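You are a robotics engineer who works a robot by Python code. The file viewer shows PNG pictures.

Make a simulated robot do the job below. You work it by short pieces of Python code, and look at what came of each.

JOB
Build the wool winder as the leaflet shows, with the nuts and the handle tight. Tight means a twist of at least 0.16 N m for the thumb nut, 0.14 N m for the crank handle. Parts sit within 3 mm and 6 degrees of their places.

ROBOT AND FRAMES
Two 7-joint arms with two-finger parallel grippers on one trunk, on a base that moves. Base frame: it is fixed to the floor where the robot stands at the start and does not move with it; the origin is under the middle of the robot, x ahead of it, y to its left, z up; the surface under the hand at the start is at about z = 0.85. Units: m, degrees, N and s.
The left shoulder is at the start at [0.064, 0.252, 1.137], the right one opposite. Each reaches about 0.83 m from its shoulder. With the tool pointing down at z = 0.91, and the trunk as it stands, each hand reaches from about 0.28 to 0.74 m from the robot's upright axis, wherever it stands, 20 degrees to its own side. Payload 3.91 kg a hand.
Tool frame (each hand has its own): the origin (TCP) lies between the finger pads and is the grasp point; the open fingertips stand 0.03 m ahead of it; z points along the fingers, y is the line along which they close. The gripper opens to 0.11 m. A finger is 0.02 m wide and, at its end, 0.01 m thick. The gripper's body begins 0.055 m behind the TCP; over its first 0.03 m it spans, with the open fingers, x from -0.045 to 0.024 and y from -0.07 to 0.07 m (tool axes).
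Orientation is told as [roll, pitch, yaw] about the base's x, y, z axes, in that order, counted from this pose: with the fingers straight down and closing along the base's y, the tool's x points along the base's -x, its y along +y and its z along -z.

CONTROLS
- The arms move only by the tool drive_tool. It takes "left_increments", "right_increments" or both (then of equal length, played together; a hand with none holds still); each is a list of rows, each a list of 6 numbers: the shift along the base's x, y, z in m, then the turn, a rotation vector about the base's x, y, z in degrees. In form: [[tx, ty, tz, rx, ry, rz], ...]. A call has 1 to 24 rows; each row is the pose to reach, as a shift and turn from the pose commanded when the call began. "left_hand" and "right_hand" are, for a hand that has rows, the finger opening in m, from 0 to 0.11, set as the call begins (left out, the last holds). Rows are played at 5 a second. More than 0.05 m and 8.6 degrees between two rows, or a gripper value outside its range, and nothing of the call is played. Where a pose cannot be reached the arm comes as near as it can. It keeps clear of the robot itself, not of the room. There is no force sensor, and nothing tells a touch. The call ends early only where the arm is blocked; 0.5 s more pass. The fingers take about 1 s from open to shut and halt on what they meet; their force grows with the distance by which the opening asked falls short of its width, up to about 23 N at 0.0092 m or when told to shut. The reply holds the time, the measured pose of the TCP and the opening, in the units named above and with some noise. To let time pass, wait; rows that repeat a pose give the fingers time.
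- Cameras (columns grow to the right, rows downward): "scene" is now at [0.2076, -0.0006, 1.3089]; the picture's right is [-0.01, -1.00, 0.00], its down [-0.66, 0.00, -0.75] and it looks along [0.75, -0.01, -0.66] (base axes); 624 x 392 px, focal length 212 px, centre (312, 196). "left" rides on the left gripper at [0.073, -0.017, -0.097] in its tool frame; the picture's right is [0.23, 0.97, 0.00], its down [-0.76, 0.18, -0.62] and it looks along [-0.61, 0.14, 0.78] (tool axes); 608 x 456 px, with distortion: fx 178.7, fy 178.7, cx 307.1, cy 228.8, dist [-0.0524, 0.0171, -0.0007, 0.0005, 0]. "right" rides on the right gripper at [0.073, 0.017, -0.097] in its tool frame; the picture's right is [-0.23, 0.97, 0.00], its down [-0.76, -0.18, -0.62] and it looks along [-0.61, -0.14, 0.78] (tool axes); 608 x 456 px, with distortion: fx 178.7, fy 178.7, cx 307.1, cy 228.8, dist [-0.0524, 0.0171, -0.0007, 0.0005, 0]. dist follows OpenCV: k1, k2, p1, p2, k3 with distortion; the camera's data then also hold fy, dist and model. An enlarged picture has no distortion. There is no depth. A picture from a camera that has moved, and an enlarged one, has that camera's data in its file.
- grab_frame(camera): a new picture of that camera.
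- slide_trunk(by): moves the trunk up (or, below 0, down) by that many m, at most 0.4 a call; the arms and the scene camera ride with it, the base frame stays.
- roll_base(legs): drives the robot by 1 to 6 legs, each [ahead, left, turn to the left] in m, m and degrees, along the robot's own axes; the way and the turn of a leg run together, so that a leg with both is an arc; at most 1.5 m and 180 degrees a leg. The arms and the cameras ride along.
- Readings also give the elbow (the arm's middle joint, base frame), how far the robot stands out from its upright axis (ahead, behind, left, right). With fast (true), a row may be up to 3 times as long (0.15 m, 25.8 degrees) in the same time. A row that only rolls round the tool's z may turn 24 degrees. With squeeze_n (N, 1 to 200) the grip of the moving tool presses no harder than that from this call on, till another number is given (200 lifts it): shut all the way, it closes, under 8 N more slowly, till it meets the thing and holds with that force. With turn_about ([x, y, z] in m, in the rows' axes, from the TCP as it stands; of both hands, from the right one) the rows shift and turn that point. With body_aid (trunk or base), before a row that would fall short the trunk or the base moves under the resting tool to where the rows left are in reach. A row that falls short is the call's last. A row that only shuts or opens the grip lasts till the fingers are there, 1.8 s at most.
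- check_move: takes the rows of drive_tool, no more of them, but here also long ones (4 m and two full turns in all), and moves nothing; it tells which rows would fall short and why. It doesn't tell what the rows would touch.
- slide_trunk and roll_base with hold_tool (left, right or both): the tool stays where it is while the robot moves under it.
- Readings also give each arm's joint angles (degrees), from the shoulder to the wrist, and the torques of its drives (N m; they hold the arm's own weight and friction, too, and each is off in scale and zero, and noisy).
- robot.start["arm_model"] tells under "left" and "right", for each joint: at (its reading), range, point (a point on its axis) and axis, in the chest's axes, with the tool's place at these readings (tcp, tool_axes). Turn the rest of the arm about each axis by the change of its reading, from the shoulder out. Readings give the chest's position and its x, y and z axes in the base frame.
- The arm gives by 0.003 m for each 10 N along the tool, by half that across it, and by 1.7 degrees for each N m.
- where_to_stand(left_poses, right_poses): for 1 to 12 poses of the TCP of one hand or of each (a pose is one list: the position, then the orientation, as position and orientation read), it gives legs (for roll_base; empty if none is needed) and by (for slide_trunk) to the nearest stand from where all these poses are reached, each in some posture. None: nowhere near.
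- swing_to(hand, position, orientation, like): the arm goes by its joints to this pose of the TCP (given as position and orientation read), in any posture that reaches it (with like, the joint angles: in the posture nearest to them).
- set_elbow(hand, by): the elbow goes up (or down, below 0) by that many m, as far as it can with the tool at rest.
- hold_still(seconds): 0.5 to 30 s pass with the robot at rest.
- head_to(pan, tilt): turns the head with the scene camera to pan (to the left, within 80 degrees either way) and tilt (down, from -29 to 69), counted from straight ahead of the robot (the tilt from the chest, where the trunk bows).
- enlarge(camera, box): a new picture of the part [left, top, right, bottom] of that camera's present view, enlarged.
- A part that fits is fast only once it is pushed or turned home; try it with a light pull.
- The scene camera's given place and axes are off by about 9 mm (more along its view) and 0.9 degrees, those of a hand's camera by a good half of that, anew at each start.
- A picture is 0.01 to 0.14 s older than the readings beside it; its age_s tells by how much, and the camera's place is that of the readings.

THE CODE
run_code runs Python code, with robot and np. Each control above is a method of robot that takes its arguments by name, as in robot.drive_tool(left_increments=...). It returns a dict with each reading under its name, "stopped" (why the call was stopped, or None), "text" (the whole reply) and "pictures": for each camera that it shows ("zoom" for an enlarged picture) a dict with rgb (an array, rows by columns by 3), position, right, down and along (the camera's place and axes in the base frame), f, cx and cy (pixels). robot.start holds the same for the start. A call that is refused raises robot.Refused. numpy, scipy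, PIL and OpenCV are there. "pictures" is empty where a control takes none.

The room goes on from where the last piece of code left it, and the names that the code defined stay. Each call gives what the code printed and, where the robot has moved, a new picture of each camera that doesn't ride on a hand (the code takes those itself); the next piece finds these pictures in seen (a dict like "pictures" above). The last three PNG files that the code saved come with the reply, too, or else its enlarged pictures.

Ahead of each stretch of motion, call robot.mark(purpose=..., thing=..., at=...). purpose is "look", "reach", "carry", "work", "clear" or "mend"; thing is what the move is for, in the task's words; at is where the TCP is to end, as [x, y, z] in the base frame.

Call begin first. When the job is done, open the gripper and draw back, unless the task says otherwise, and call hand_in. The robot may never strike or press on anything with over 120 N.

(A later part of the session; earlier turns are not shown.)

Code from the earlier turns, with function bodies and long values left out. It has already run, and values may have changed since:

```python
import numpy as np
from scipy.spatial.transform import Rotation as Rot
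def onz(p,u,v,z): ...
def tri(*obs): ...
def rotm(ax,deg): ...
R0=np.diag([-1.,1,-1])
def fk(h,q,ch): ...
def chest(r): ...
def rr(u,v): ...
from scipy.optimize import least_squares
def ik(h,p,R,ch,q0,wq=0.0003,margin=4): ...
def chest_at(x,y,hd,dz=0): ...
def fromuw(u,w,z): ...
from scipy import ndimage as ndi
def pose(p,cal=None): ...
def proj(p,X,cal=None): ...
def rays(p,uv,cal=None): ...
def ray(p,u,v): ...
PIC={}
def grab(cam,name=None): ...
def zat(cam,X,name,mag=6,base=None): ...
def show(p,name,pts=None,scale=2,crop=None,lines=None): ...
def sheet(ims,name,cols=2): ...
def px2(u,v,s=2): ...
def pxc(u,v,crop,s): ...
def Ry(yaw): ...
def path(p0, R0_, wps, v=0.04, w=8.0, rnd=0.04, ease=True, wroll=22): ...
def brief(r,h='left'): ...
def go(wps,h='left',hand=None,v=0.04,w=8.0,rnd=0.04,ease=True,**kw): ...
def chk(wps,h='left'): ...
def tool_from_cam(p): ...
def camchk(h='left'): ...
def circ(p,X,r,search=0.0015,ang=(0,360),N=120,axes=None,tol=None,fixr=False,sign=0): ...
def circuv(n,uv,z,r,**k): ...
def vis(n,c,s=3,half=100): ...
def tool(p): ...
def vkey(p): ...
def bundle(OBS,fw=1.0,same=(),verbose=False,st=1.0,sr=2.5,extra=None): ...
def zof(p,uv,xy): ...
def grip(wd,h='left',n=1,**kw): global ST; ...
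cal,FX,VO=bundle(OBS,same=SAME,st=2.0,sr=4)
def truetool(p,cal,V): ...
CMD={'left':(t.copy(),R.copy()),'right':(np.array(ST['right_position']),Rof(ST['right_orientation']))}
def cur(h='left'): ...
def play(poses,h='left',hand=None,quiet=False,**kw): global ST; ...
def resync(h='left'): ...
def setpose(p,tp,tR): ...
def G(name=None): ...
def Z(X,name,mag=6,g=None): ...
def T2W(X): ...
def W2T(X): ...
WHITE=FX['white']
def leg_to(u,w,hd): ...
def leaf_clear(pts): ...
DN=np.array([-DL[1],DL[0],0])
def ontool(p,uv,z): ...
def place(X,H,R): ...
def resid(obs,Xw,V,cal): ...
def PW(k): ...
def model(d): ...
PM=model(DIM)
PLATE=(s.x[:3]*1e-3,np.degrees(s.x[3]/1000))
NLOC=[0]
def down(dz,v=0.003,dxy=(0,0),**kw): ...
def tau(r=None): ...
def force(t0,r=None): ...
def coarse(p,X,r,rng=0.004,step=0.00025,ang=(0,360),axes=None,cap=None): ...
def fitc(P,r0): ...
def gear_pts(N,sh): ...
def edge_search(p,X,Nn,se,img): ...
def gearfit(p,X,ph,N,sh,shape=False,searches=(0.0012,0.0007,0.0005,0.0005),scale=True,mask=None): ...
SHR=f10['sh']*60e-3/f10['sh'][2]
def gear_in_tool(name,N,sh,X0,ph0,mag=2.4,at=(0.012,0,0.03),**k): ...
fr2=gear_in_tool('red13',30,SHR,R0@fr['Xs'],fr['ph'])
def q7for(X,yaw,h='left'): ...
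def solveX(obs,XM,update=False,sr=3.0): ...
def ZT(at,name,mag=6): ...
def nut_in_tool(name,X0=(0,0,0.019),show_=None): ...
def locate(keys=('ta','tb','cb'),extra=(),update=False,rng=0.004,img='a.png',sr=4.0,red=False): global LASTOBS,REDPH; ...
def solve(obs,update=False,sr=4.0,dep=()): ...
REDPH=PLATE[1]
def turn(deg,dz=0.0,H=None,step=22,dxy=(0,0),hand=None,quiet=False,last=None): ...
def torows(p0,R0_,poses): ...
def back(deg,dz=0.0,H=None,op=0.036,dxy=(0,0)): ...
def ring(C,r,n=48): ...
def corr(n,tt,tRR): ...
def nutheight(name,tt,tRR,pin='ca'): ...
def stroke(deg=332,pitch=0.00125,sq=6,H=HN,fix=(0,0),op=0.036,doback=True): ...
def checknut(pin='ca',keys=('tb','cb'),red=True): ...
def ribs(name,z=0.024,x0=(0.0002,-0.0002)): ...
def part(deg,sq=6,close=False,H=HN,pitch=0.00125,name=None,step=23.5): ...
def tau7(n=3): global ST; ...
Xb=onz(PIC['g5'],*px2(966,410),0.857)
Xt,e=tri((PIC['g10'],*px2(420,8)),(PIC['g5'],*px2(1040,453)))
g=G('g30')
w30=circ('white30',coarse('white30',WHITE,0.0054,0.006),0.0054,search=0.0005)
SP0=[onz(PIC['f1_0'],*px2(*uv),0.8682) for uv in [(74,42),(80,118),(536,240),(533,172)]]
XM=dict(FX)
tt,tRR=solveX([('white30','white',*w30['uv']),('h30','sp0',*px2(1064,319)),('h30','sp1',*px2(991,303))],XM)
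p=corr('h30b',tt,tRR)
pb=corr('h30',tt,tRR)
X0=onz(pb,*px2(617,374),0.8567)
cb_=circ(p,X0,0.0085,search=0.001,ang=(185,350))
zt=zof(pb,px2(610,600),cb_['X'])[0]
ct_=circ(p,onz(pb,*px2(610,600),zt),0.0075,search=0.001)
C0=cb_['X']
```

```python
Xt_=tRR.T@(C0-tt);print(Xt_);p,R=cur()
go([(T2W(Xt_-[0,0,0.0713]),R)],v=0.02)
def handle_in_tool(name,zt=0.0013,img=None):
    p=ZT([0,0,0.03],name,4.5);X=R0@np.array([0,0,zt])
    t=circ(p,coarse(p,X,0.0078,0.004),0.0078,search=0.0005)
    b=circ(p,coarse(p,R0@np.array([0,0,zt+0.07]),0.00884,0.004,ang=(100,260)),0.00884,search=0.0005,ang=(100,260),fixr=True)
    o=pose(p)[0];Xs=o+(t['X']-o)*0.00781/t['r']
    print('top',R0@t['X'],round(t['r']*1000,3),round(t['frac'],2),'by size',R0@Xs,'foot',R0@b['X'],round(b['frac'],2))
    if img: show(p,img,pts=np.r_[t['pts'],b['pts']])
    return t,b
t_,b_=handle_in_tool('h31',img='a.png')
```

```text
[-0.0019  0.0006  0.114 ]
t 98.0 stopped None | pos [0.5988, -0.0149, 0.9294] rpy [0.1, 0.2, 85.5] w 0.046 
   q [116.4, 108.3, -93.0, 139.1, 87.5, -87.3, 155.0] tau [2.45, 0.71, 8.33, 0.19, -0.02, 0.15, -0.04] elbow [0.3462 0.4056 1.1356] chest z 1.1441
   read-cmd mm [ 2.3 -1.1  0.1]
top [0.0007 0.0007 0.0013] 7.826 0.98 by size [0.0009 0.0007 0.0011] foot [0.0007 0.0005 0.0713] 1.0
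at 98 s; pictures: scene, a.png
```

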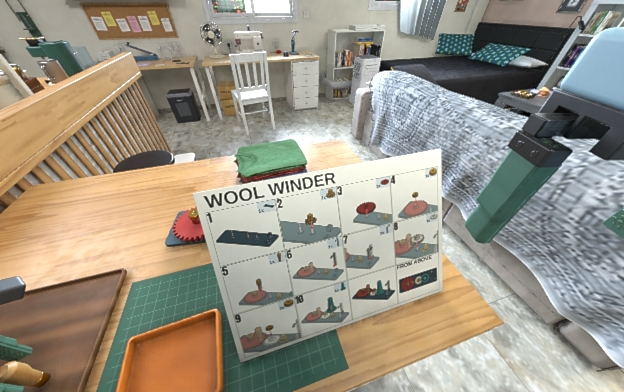

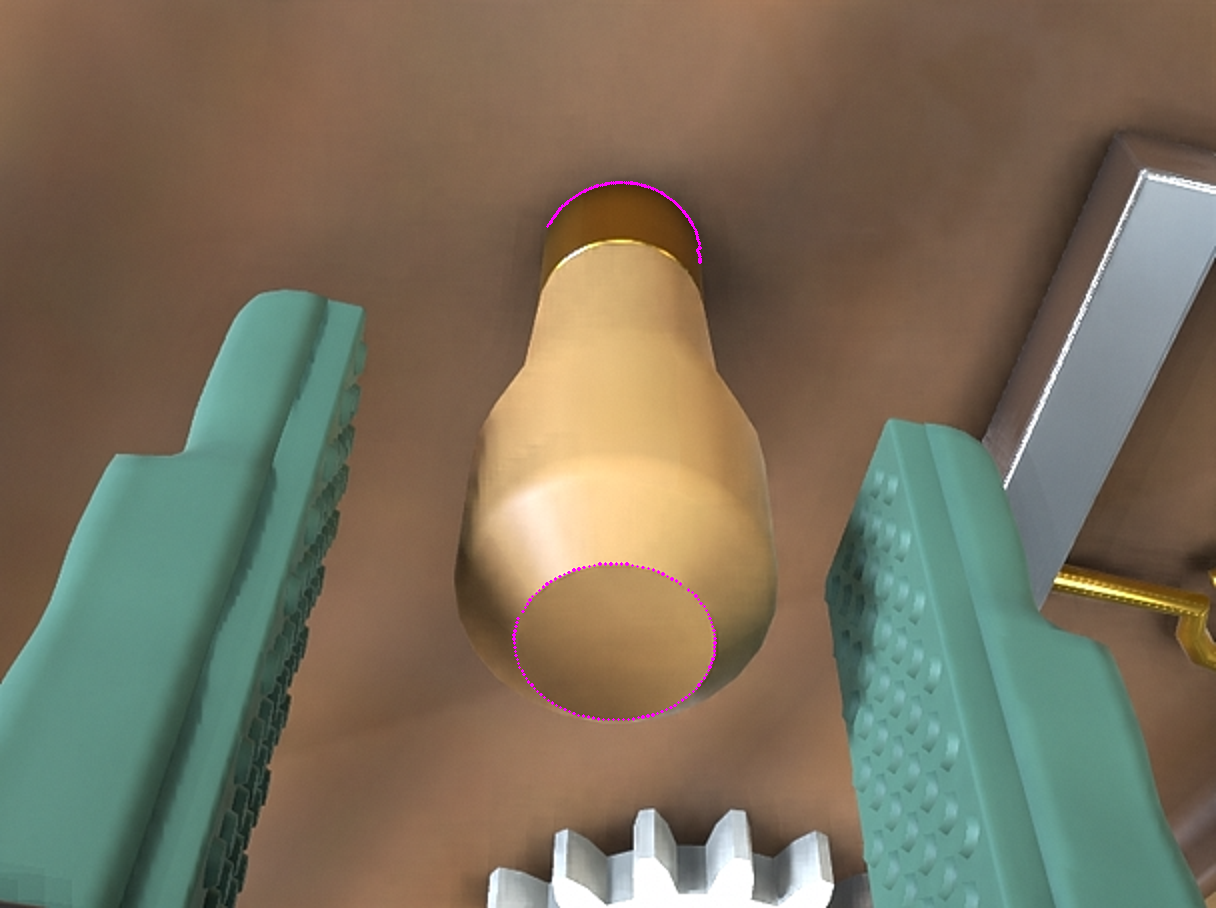

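```python
grip(0.0,squeeze_n=200)
PM['cs']=np.array([0.0432,0,0.0255])
robot.mark(purpose='carry',thing='crank handle',at=[*PW('cs')[:2],0.955])
HH=np.array([0.0007,0,0.0713]);p,R=cur();R2=Ry(88)
go([(p+[0,0,0.085],R),(place(PW('cs')+[0,0,0.05],HH,R2),R2),(place(PW('cs')+[0,0,0.03],HH,R2),R2)],v=0.04)
t_,b_=handle_in_tool('h32',img='b.png')
tt,tRR=locate(('tb','cb'),red=True,rng=0.005,update=True)
Z(PW('cs'),'cs32');c=circ('cs32',coarse('cs32',PW('cs'),0.002,0.003,0.0002),0.002,search=0.0003);print(c['X']-PW('cs'),c['r'],c['frac']);show('cs32','c.png',pts=c['pts'])
for n,pp_ in [('red11',None)]: pass
```

```text
t 98.5 stopped None | pos [0.5989, -0.0149, 0.9294] rpy [0.0, 0.2, 85.5] w 0.0255 
   q [116.4, 108.3, -93.0, 139.1, 87.5, -87.3, 154.9] tau [2.44, 0.67, 8.19, 0.2, 0.05, 0.08, 0.02] elbow [0.3462 0.4056 1.1356] chest z 1.1441
t 101.5 stopped None | pos [0.7434, -0.3623, 0.996] rpy [-0.1, 0.3, 87.6] w 0.0257 
   q [120.5, 38.7, -87.0, 78.2, 91.8, -95.6, 165.9] tau [19.09, 0.38, 10.56, 0.0, 0.01, 0.24, 0.09] elbow [0.6358 0.1584 1.1526] chest z 1.145
   read-cmd mm [ 0.2 -2.7  2.1]
top [ 0.0005 -0.0008  0.0013] 7.87 0.82 by size [ 0.0011 -0.0009  0.0006] foot [0.0006 0.0006 0.0713] 1.0
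gear [ 0.7661 -0.3223  0.8771] phase -120.73 scale 0.9854 n 274 of 450 rms 0.063 scaled [ 0.7662 -0.3206  0.874 ] 
seen-cmd mm [-0.65 -2.15  3.1 ] deg [-0.02  0.1  -0.14] res [0.02, 0.05, 0.31]
red phase rel. plate 0.16
[0.0002 0.     0.    ] 0.0019617470283529413 0.9333333333333333
at 102 s; pictures: scene, b.png, a.png, c.png
```

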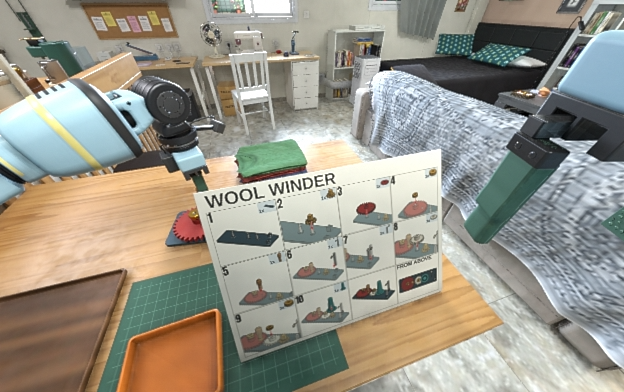

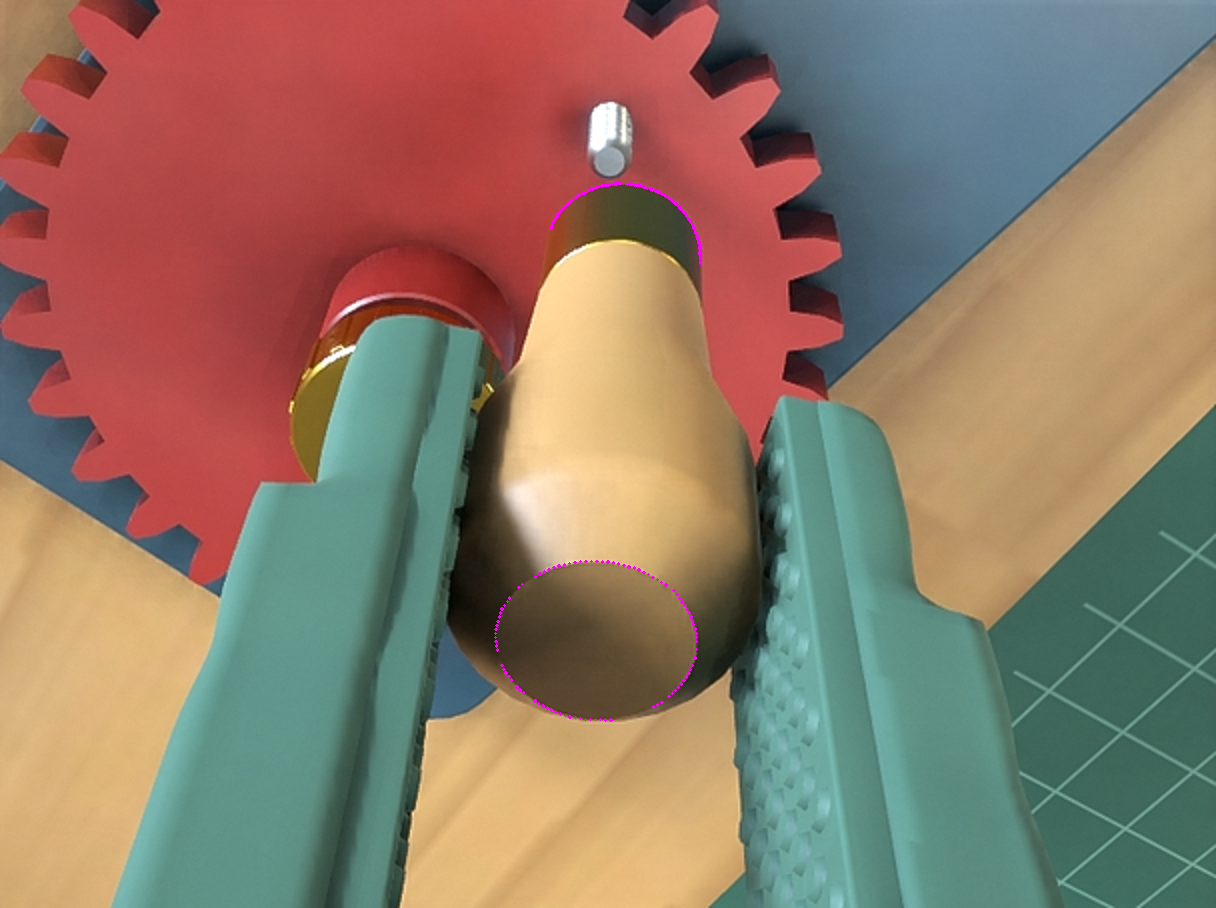

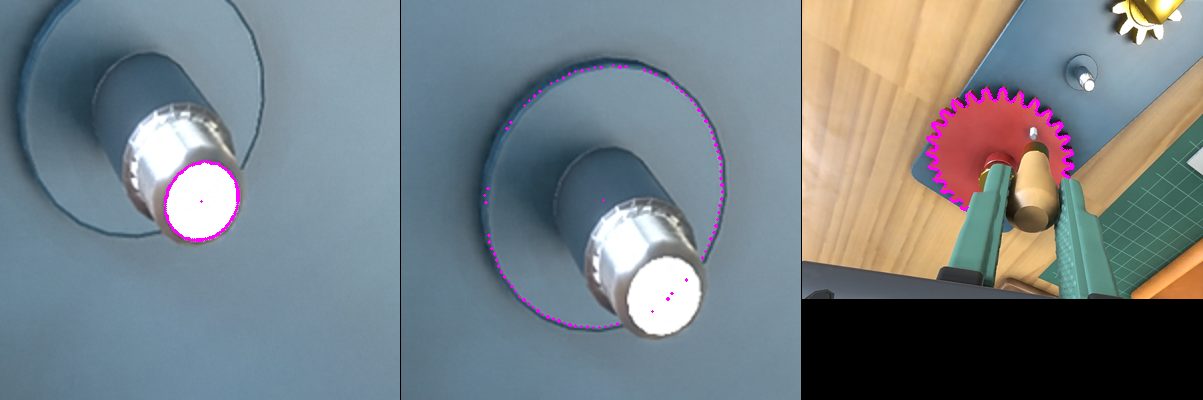

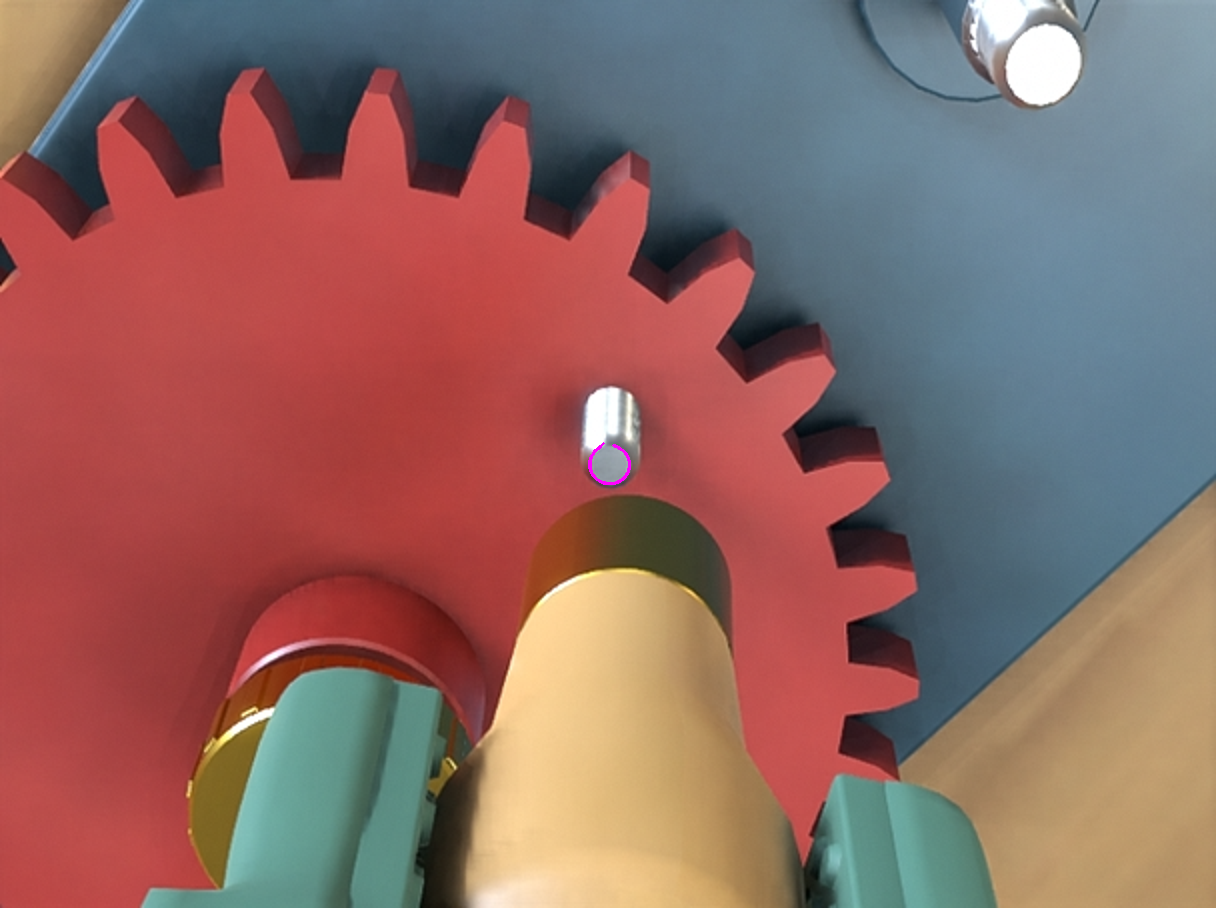

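```python
CS=c['X'].copy();HH=np.array([0.0006,0.0006,0.0713]);R=Ry(88)
go([(place(CS+[0,0,0.0025],HH,R),R)],v=0.012)
t0=tau()
tt,tRR=locate(('tb','cb'),red=True,update=True);print('foot - stud top',(tt+tRR@HH-CS)*1000)
t_,b_=handle_in_tool('h33',img='b.png')
```

```text
t 102.6 stopped None | pos [0.7476, -0.3593, 0.9654] rpy [-0.1, 0.3, 87.6] w 0.0257 
   q [117.5, 39.5, -87.4, 78.7, 89.9, -92.7, 165.4] tau [18.99, 0.72, 10.36, 0.18, 0.01, 0.19, 0.06] elbow [0.6346 0.1633 1.1401] chest z 1.145
   read-cmd mm [ 3.6  0.4 -1. ]
gear [ 0.7639 -0.3236  0.8771] phase -120.71 scale 1.0001 n 294 of 450 rms 0.071 scaled [ 0.7639 -0.3236  0.8772] 
seen-cmd mm [1.64 1.04 0.  ] deg [-0.15  0.05 -0.14] res [0.03, 0.01, 0.3]
red phase rel. plate 0.18
foot - stud top [1.571  0.8609 2.5068]
top [ 0.0005 -0.0008  0.0013] 7.863 0.92 by size [ 0.001  -0.0009  0.0006] foot [0.0006 0.0006 0.0713] 0.98
at 103 s; pictures: scene, a.png, b.png
```

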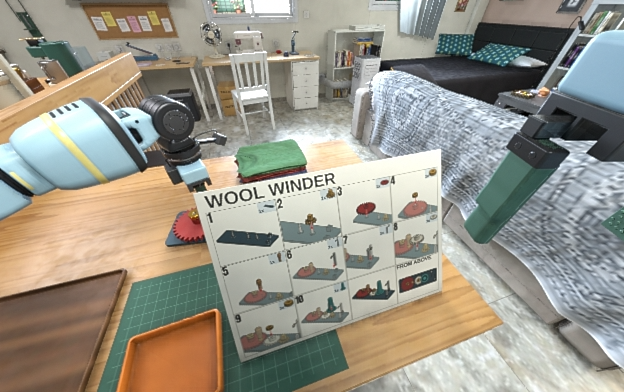

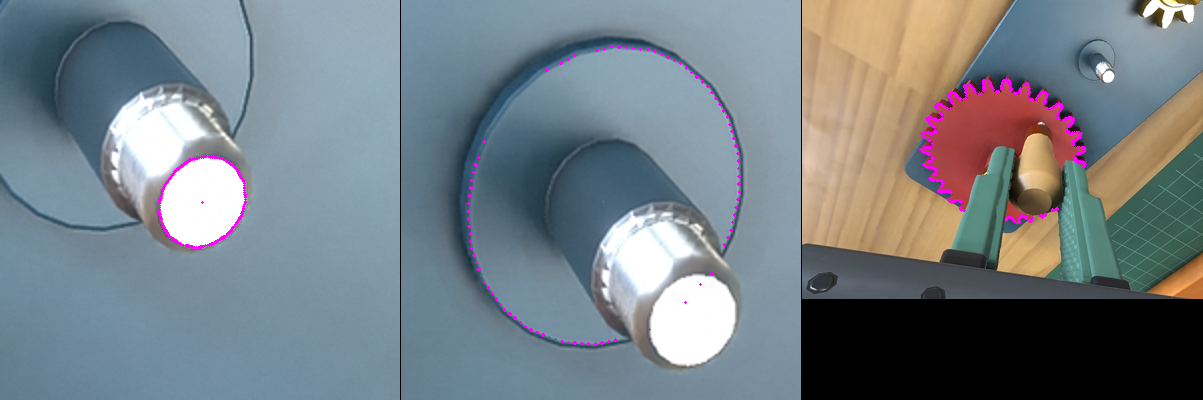

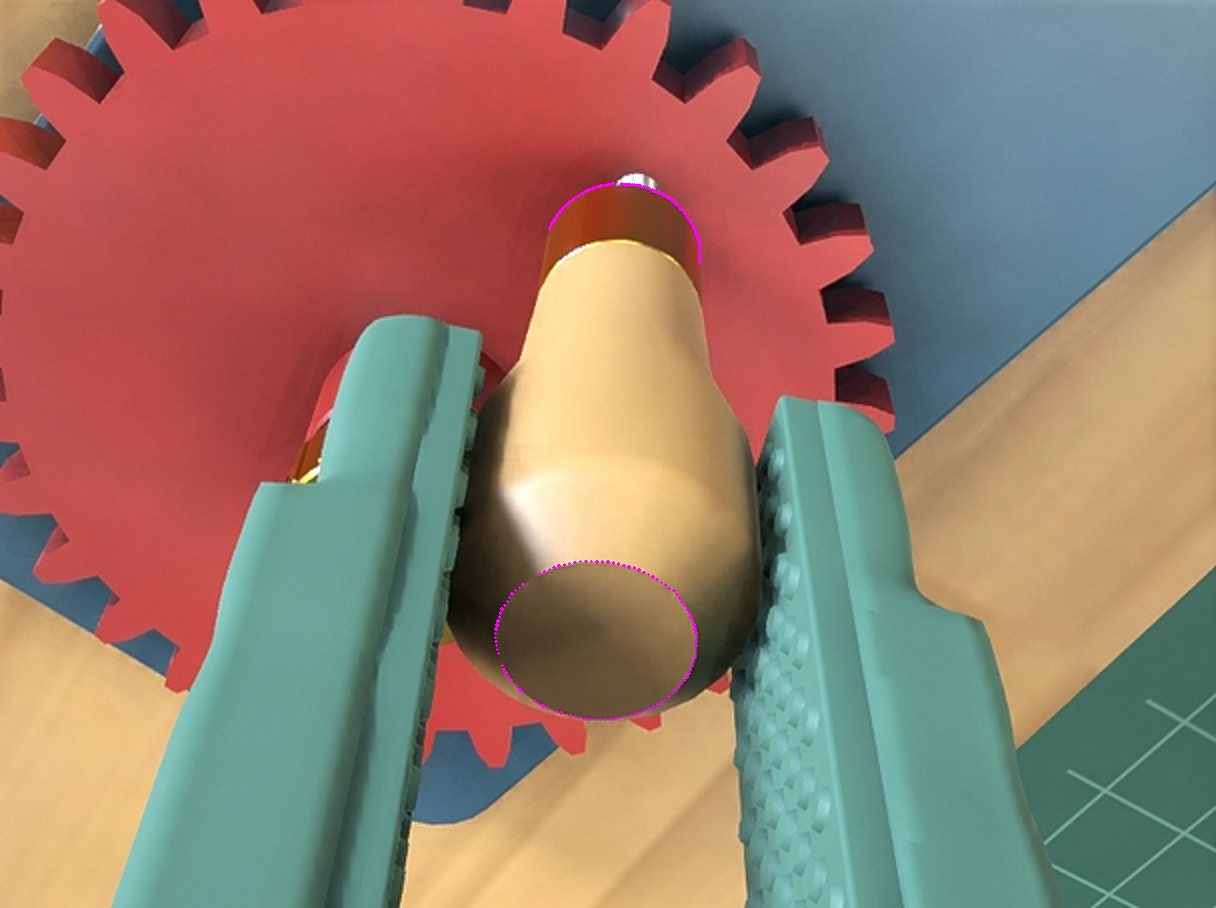

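```python
R=cur()[1]
go([(place(CS+[0,0,0.001],HH,R),R)],v=0.002,ease=False)
tt,tRR=locate(('tb','cb'),red=True,update=True);e=(tt+tRR@HH-CS);print('foot - stud top',e*1000)
if np.linalg.norm(e[:2])<0.0008:
    R=cur()[1];t0=tau()
    play([(place(CS+[*(e[:2]*0.4),d],HH,R),R) for d in [-0.001,-0.003,-0.0055,-0.008]])
    force(t0);tt,tRR=locate(('tb','cb'),red=True);print('foot - stud top',(tt+tRR@HH-CS)*1000)
t_,b_=handle_in_tool('h34',img='b.png')
```

```text
t 103.2 stopped None | pos [0.7464, -0.3586, 0.9635] rpy [-0.2, 0.4, 87.6] w 0.0257 
   q [117.3, 39.5, -87.4, 79.1, 89.7, -92.5, 165.8] tau [18.04, 0.67, 9.07, 0.24, 0.14, 0.06, 0.05] elbow [0.637  0.1617 1.1407] chest z 1.145
   read-cmd mm [ 2.3  0.9 -1.4]
gear [ 0.7648 -0.3241  0.8771] phase -121.23 scale 0.9976 n 164 of 450 rms 0.092 scaled [ 0.7649 -0.3239  0.8767] 
seen-cmd mm [0.68 0.62 0.38] deg [ 0.01 -0.03  0.06] res [0.0, 0.01, 0.09]
red phase rel. plate -0.14
foot - stud top [0.7115 0.6382 1.3759]
top [ 0.0005 -0.0008  0.0013] 7.856 0.96 by size [ 0.001  -0.0008  0.0007] foot [0.0006 0.0006 0.0713] 0.98
at 103 s; pictures: scene, a.png, b.png
```

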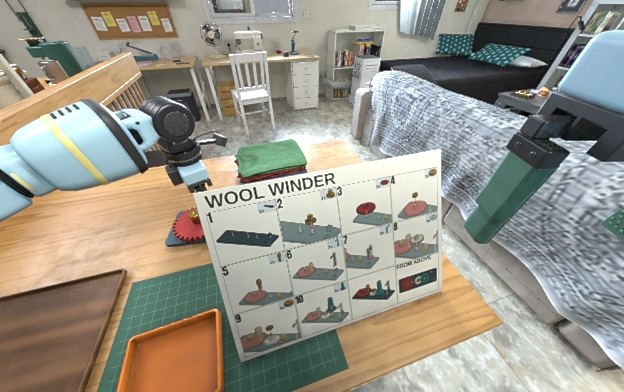

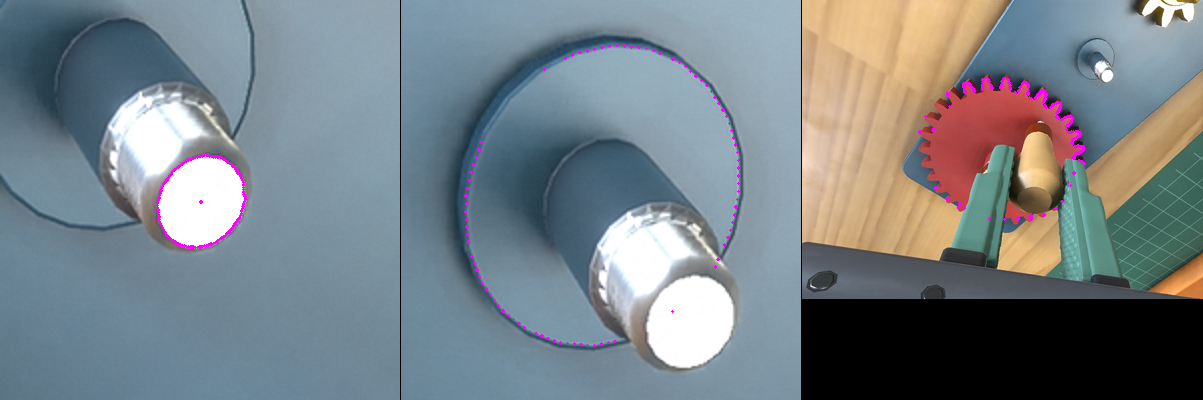

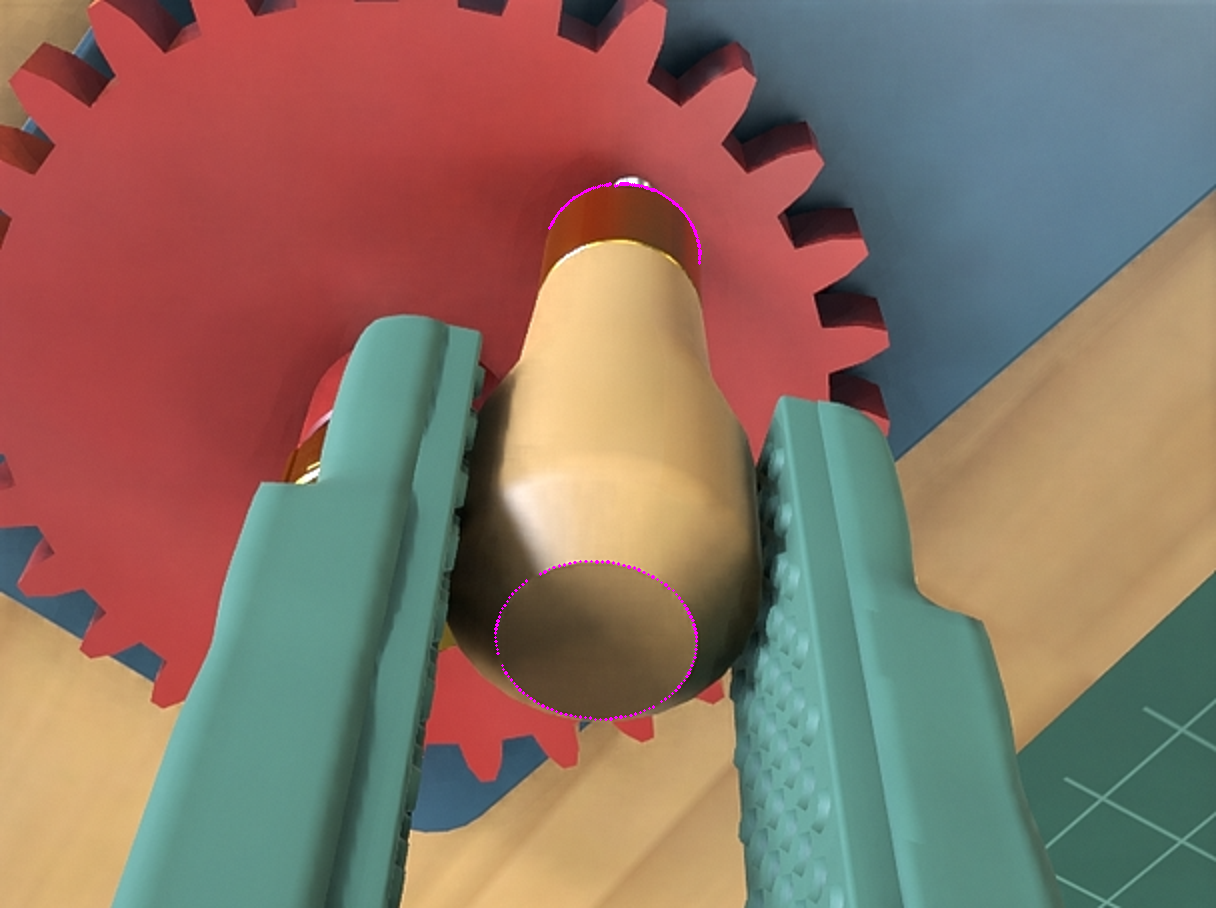

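```python
down(0.0,0.002,dxy=(-0.0007,-0.0006));force(t0)
tt,tRR=locate(('tb','cb'),red=True);print('foot - stud top',(tt+tRR@HH-CS)*1000)
t_,b_=handle_in_tool('h35',img='b.png')
```

```text
t 103.5 stopped None | pos [0.7463, -0.3588, 0.9634] rpy [-0.2, 0.3, 87.6] w 0.0257 
   q [117.3, 39.5, -87.4, 79.0, 89.7, -92.6, 165.8] tau [17.63, -0.39, 8.98, 0.15, 0.22, 0.28, 0.08] elbow [0.6346 0.165  1.1358] chest z 1.145
   read-cmd mm [ 2.3  0.7 -1.9]
   force of hand on world N [-0.3 -1.8 -3.4] moment [0.2  0.12 0.02]
gear [ 0.7652 -0.3239  0.8771] phase -121.42 scale 0.9993 n 156 of 450 rms 0.094 scaled [ 0.7652 -0.3238  0.877 ] 
seen-cmd mm [0.4  0.66 0.04] deg [ 0.01 -0.03  0.05] res [0.0, 0.02, 0.15]
red phase rel. plate -0.34
foot - stud top [0.4457 0.707  1.417 ]
top [ 0.0005 -0.0007  0.0013] 7.86 0.95 by size [ 0.001  -0.0008  0.0007] foot [0.0005 0.0006 0.0713] 0.96
at 104 s; pictures: scene, a.png, b.png
```

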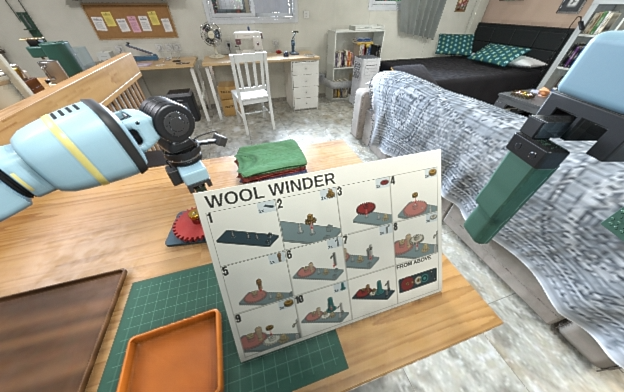

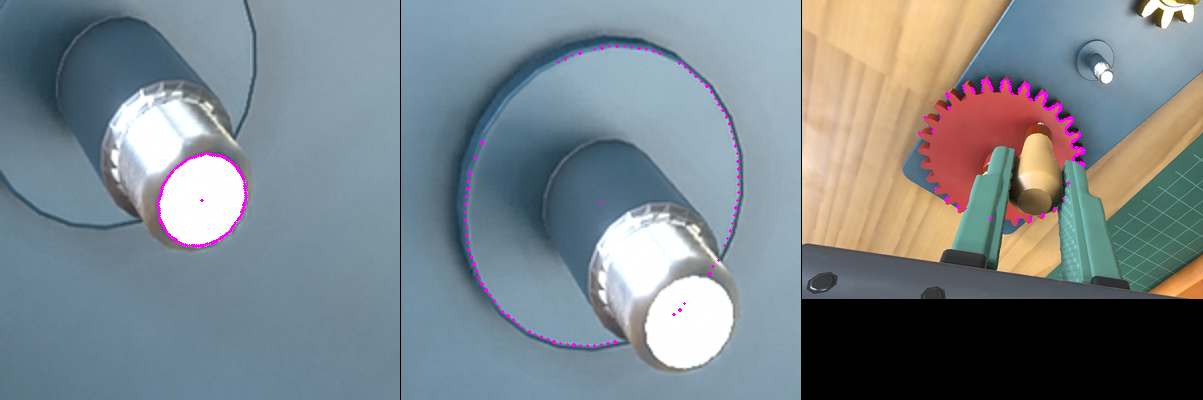

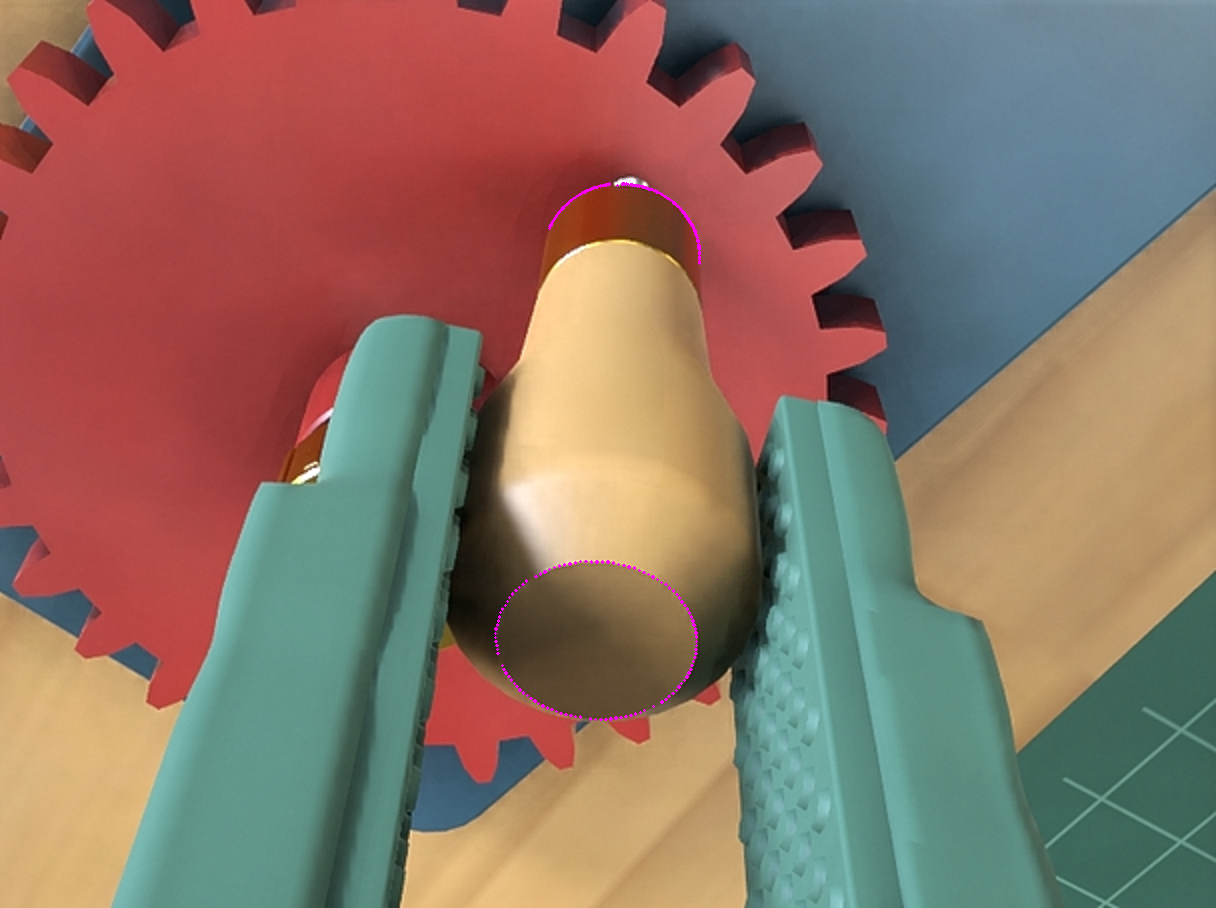

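```python
p=PIC['cs32'];e_=onz(p,*px2(611,386),PW('rg')[2]);o=pose(p)[0];d_=(e_-o)*[1,1,0];d_/=np.linalg.norm(d_);bs=e_+d_*0.003
print('base',(bs-PW('cs'))*1000,'top z',zof(p,c['uv'],bs)[0]-PW('rg')[2])
# from the picture with the gear in hand (tool frame) and others
p=PIC['red13'];c13=circ(p,onz(p,*px2(660,298),-0.0322+0.0155),0.002,search=0.0004);print(c13['r'],c13['frac'])
gc=fr2['Xs']
for hz in [0.014,0.016,0.018,0.020]:
    q=onz(p,*c13['uv'],gc[2]+hz);q2=onz(PIC['cs32'],*c['uv'],PW('rg')[2]+hz)-PW('rg');q3=ontool('e1',(293,381),0.0181+0.041-0.010-hz)
    print(hz,'in hand r,ang',np.linalg.norm((q-gc)[:2]).round(5),np.degrees(np.arctan2(*(q-gc)[[1,0]])).round(2),'| cs32',np.linalg.norm(q2[:2]).round(5),(np.degrees(np.arctan2(q2[1],q2[0]))-PLATE[1]).round(2),'| e1',np.linalg.norm(q3[:2]-[0.0005,-0.0003]).round(5))
ZT([0,0,0.07],'h35z');show('h35z','a.png',scale=4,crop=(200,120,420,300))
show('e1','b.png',scale=6,crop=(240,290,350,410))
```

```text
base [  0.2268   0.8059 -15.5   ] top z 0.013604483823865476
0.001964685947278606 0.8
0.014 in hand r,ang 0.04297 179.9 | cs32 0.04262 -0.33 | e1 0.04259
0.016 in hand r,ang 0.04356 -179.75 | cs32 0.04323 0.35 | e1 0.04075
0.018 in hand r,ang 0.04415 -179.41 | cs32 0.04385 1.0 | e1 0.03891
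0.02 in hand r,ang 0.04474 -179.08 | cs32 0.04447 1.64 | e1 0.03707
at 104 s; pictures: a.png, b.png
```

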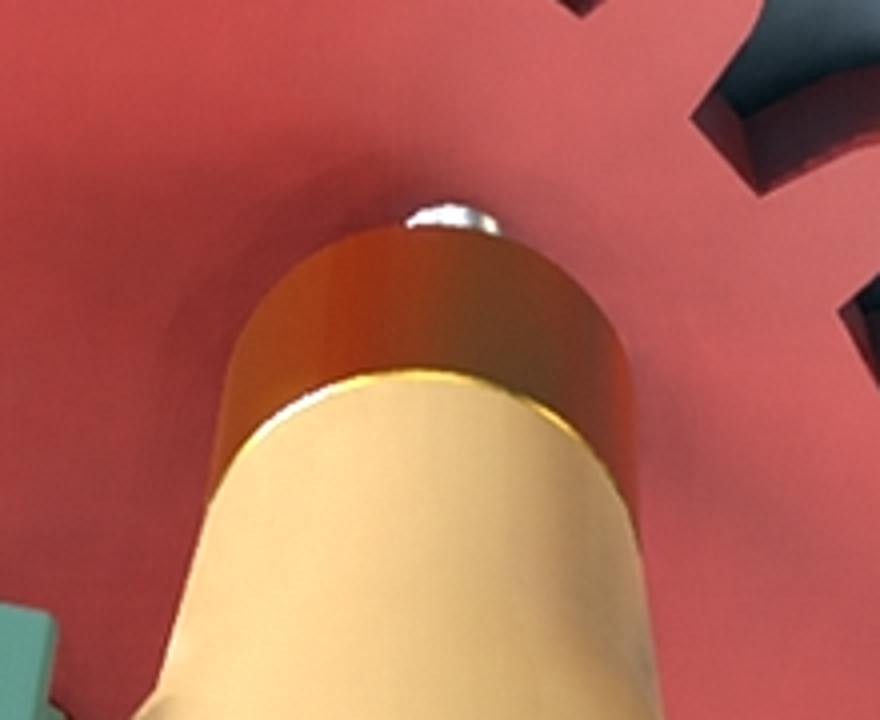

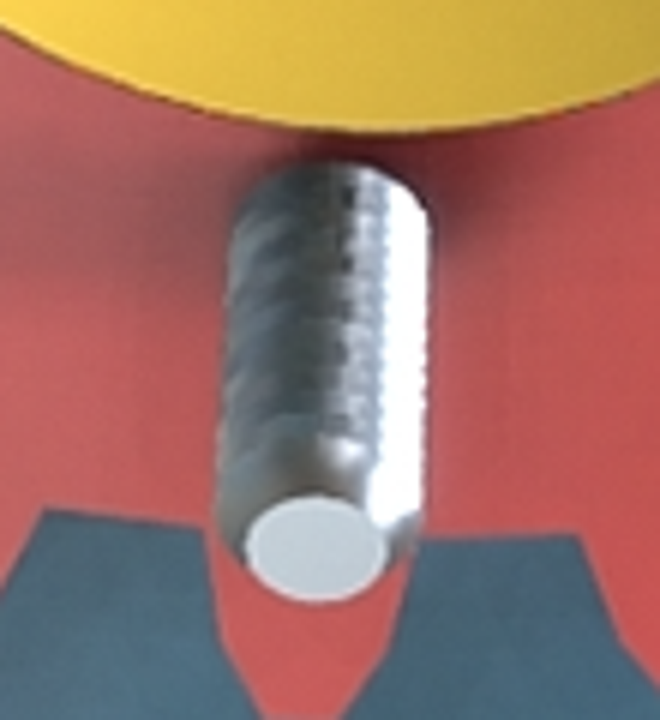

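```python
def gearfit6(p,X,Rg,N,sh,searches=(0.002,0.0015,0.001,0.0007,0.0005,0.0005),mask=None):
    if isinstance(p,str): p=PIC[p]
    img=ndi.gaussian_filter(p['rgb'].astype(float),(0.6,0.6,0));X=np.array(X,float);P2,N2=gear_pts(N,sh);P3=np.c_[P2,0*P2[:,0]];N3=np.c_[N2,0*P2[:,0]]
    for se in searches:
        P=X+P3@Rg.T;Nn=N3@Rg.T;d,ok=edge_search(p,P,Nn,se,img)
        if mask is not None: ok&=mask(P)
        E=proj(p,P+d[:,None]*Nn);Tn=np.cross(Rg[:,2],Nn);t2=proj(p,P+Tn*0.0005)-proj(p,P);n2=np.c_[-t2[:,1],t2[:,0]];n2/=np.linalg.norm(n2,axis=1)[:,None]
        def f(y):
            R_=Rot.from_rotvec(y[3:]*1e-2).as_matrix()@Rg;return np.r_[((proj(p,X+y[:3]*1e-3+P3@R_.T)-E)*n2).sum(1)[ok],y*0.05]
        s=least_squares(f,np.zeros(6),loss='cauchy',f_scale=0.4);X=X+s.x[:3]*1e-3;Rg=Rot.from_rotvec(s.x[3:]*1e-2).as_matrix()@Rg
    r=s.fun[:ok.sum()];inl=np.abs(r)<0.7
    print('gear6',X,'n',inl.sum(),'normal tilt deg',np.degrees(Rg[:2,2]).round(2),'phase',np.degrees(np.arctan2(Rg[1,0],Rg[0,0])).round(2))
    return X,Rg,E[ok][inl]
n='rg_L%d'%NLOC[0];pp=corr(n,tt,tRR)
Xg,Rg,E=gearfit6(pp,PW('rg')+[0,0,0.0003],rotm(DN,1.5)@rotm([0,0,1],PLATE[1]),30,SHR);show(pp,'a.png',pts=E)
print((Xg-PW('rg'))*1000);st=Xg+Rg@[0.0428,0,0.014];sb_=Xg+Rg@[0.0428,0,0]
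print('stud top in tool',tRR.T@(st-tt)*1000,'stud base',tRR.T@(sb_-tt)*1000)
zf=(tRR.T@(st-tt))[2]
for z in [zf-0.0005,zf+0.001]: print(z,ontool('h35',b_['uv'],z)*1000)
pz=corr('h35z',tt,tRR);show(pz,'b.png',scale=4,crop=(200,120,420,300),lines=[proj(pz,ring(sb_,0.003))])
```

```text
gear6 [ 0.7655 -0.3229  0.8783] n 322 normal tilt deg [-1.33 -1.46] phase -121.4
[0.0121 0.3643 1.131 ]
stud top in tool [ 0.8562  1.5499 74.5449] stud base [ 0.4568  1.2393 88.5358]
0.07404490396076782 [-0.7148  0.822  74.0449]
0.07554490396076782 [-1.3987  0.9644 75.5449]
at 104 s; pictures: a.png, b.png
```

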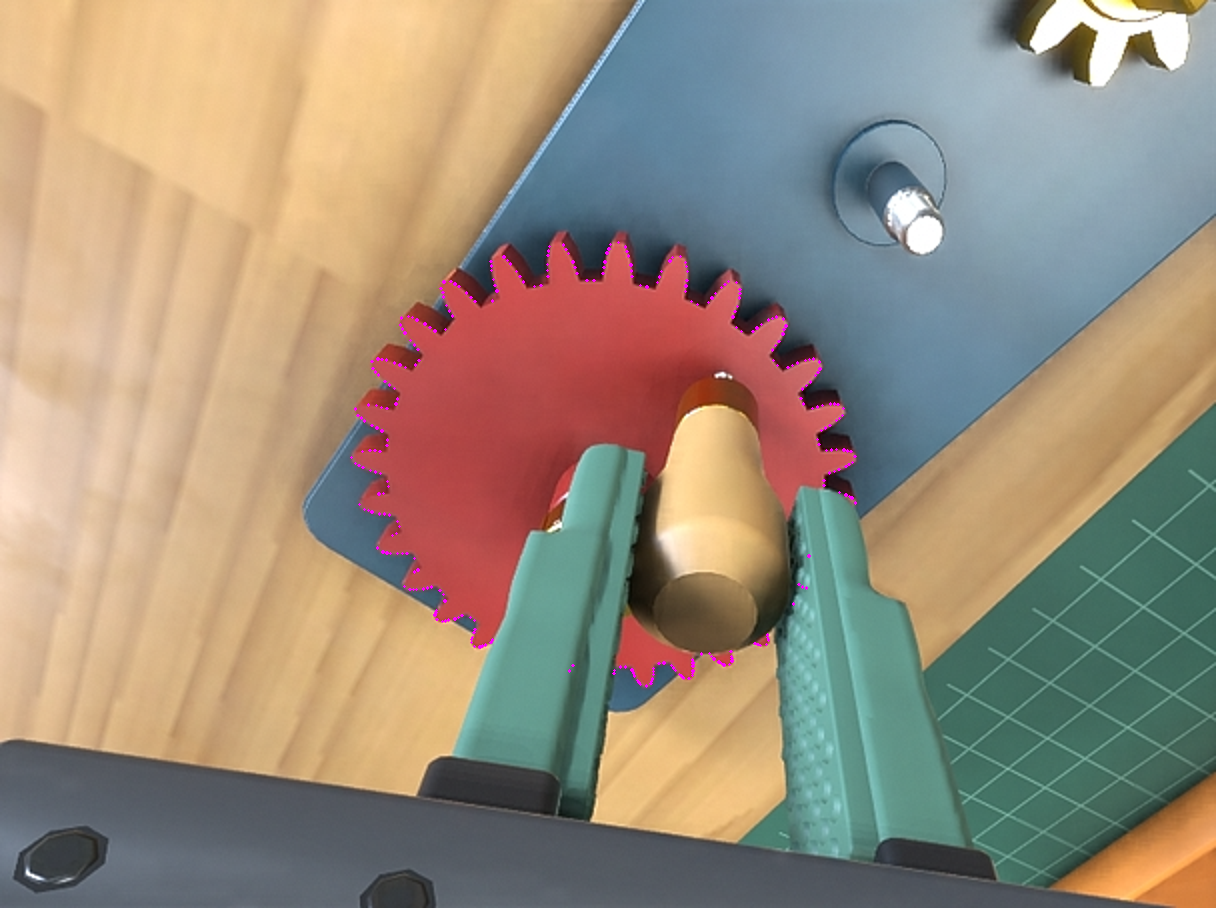

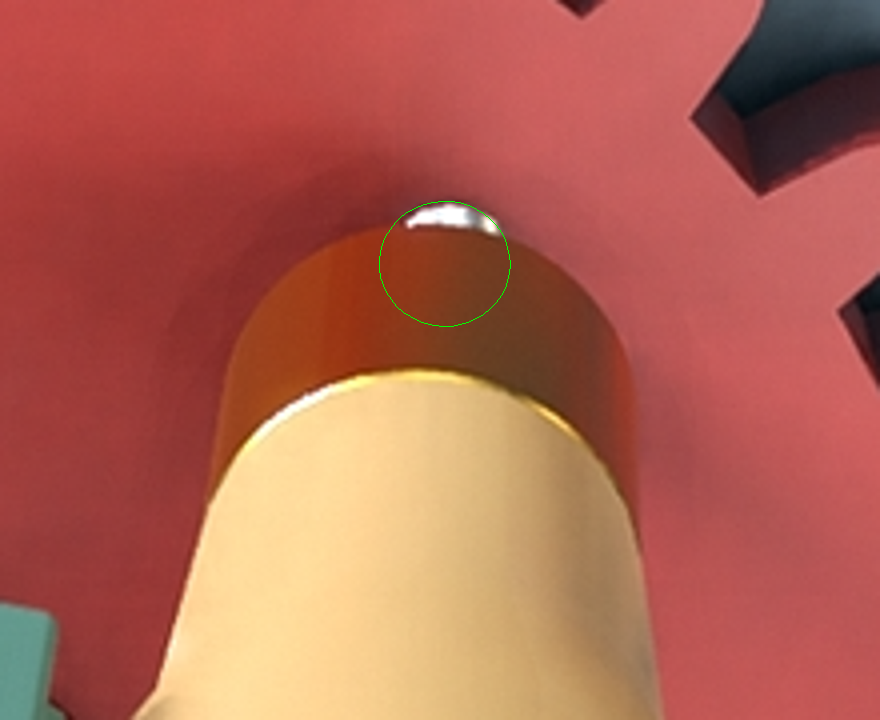

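```python
robot.mark(purpose='mend',thing='crank handle',at=[*PW('cs')[:2],0.967])
HH=np.array([-0.0004,0.00075,0.0745]);PM['cs']=np.array([0.0428,0,0.024])
down(-0.0025,0.0025);force(t0)
def loc_stud():
    tt,tRR=locate(('tb','cb'),red=False)
    n='rg_L%d'%NLOC[0];Z(PW('rg')+CMD['left'][1][:,0]*0.012,n,2.4);pp=corr(n,tt,tRR)
    Xg,Rg,E=gearfit6(pp,PW('rg')+[0,0,0.0003],rotm(DN,0.7)@rotm([0,0,1],REDPH),30,SHR);show(pp,'a.png',pts=E)
    st=Xg+Rg@[0.0428,0,0.014];X=tRR.T@(st-tt);print('gear offset',(Xg-PW('rg'))*1000,'stud top in tool',X*1000)
    return tt,tRR,Xg,Rg,X
tt,tRR,Xg,Rg,X=loc_stud();print('stud - foot',(X-HH)*1000)
t_,b_=handle_in_tool('h36',img='b.png')
```

```text
t 104.4 stopped None | pos [0.7456, -0.3604, 0.9635] rpy [-0.1, 0.3, 87.6] w 0.0257 
   q [117.4, 39.3, -87.3, 78.8, 89.8, -92.8, 165.7] tau [19.58, 0.68, 10.52, 0.21, 0.0, 0.06, 0.08] elbow [0.636  0.1606 1.1381] chest z 1.1438
   read-cmd mm [ 1.6 -0.9 -4.3]
   force of hand on world N [-0.3  0.3  1.1] moment [ 0.07 -0.04  0.02]
seen-cmd mm [-0.06 -0.96 -1.46] deg [0.01 0.08 0.  ] res [0.02, 0.02]
gear6 [ 0.7657 -0.3226  0.8776] n 320 normal tilt deg [-0.06  0.06] phase -121.54
gear offset [0.2006 0.6955 0.4029] stud top in tool [-1.5207  0.6307 74.7961]
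stud - foot [-1.1207 -0.1193  0.2961]
top [ 0.0005 -0.0007  0.0013] 7.859 0.94 by size [ 0.001  -0.0008  0.0007] foot [0.0006 0.0005 0.0713] 1.0
at 104 s; pictures: scene, a.png, b.png
```

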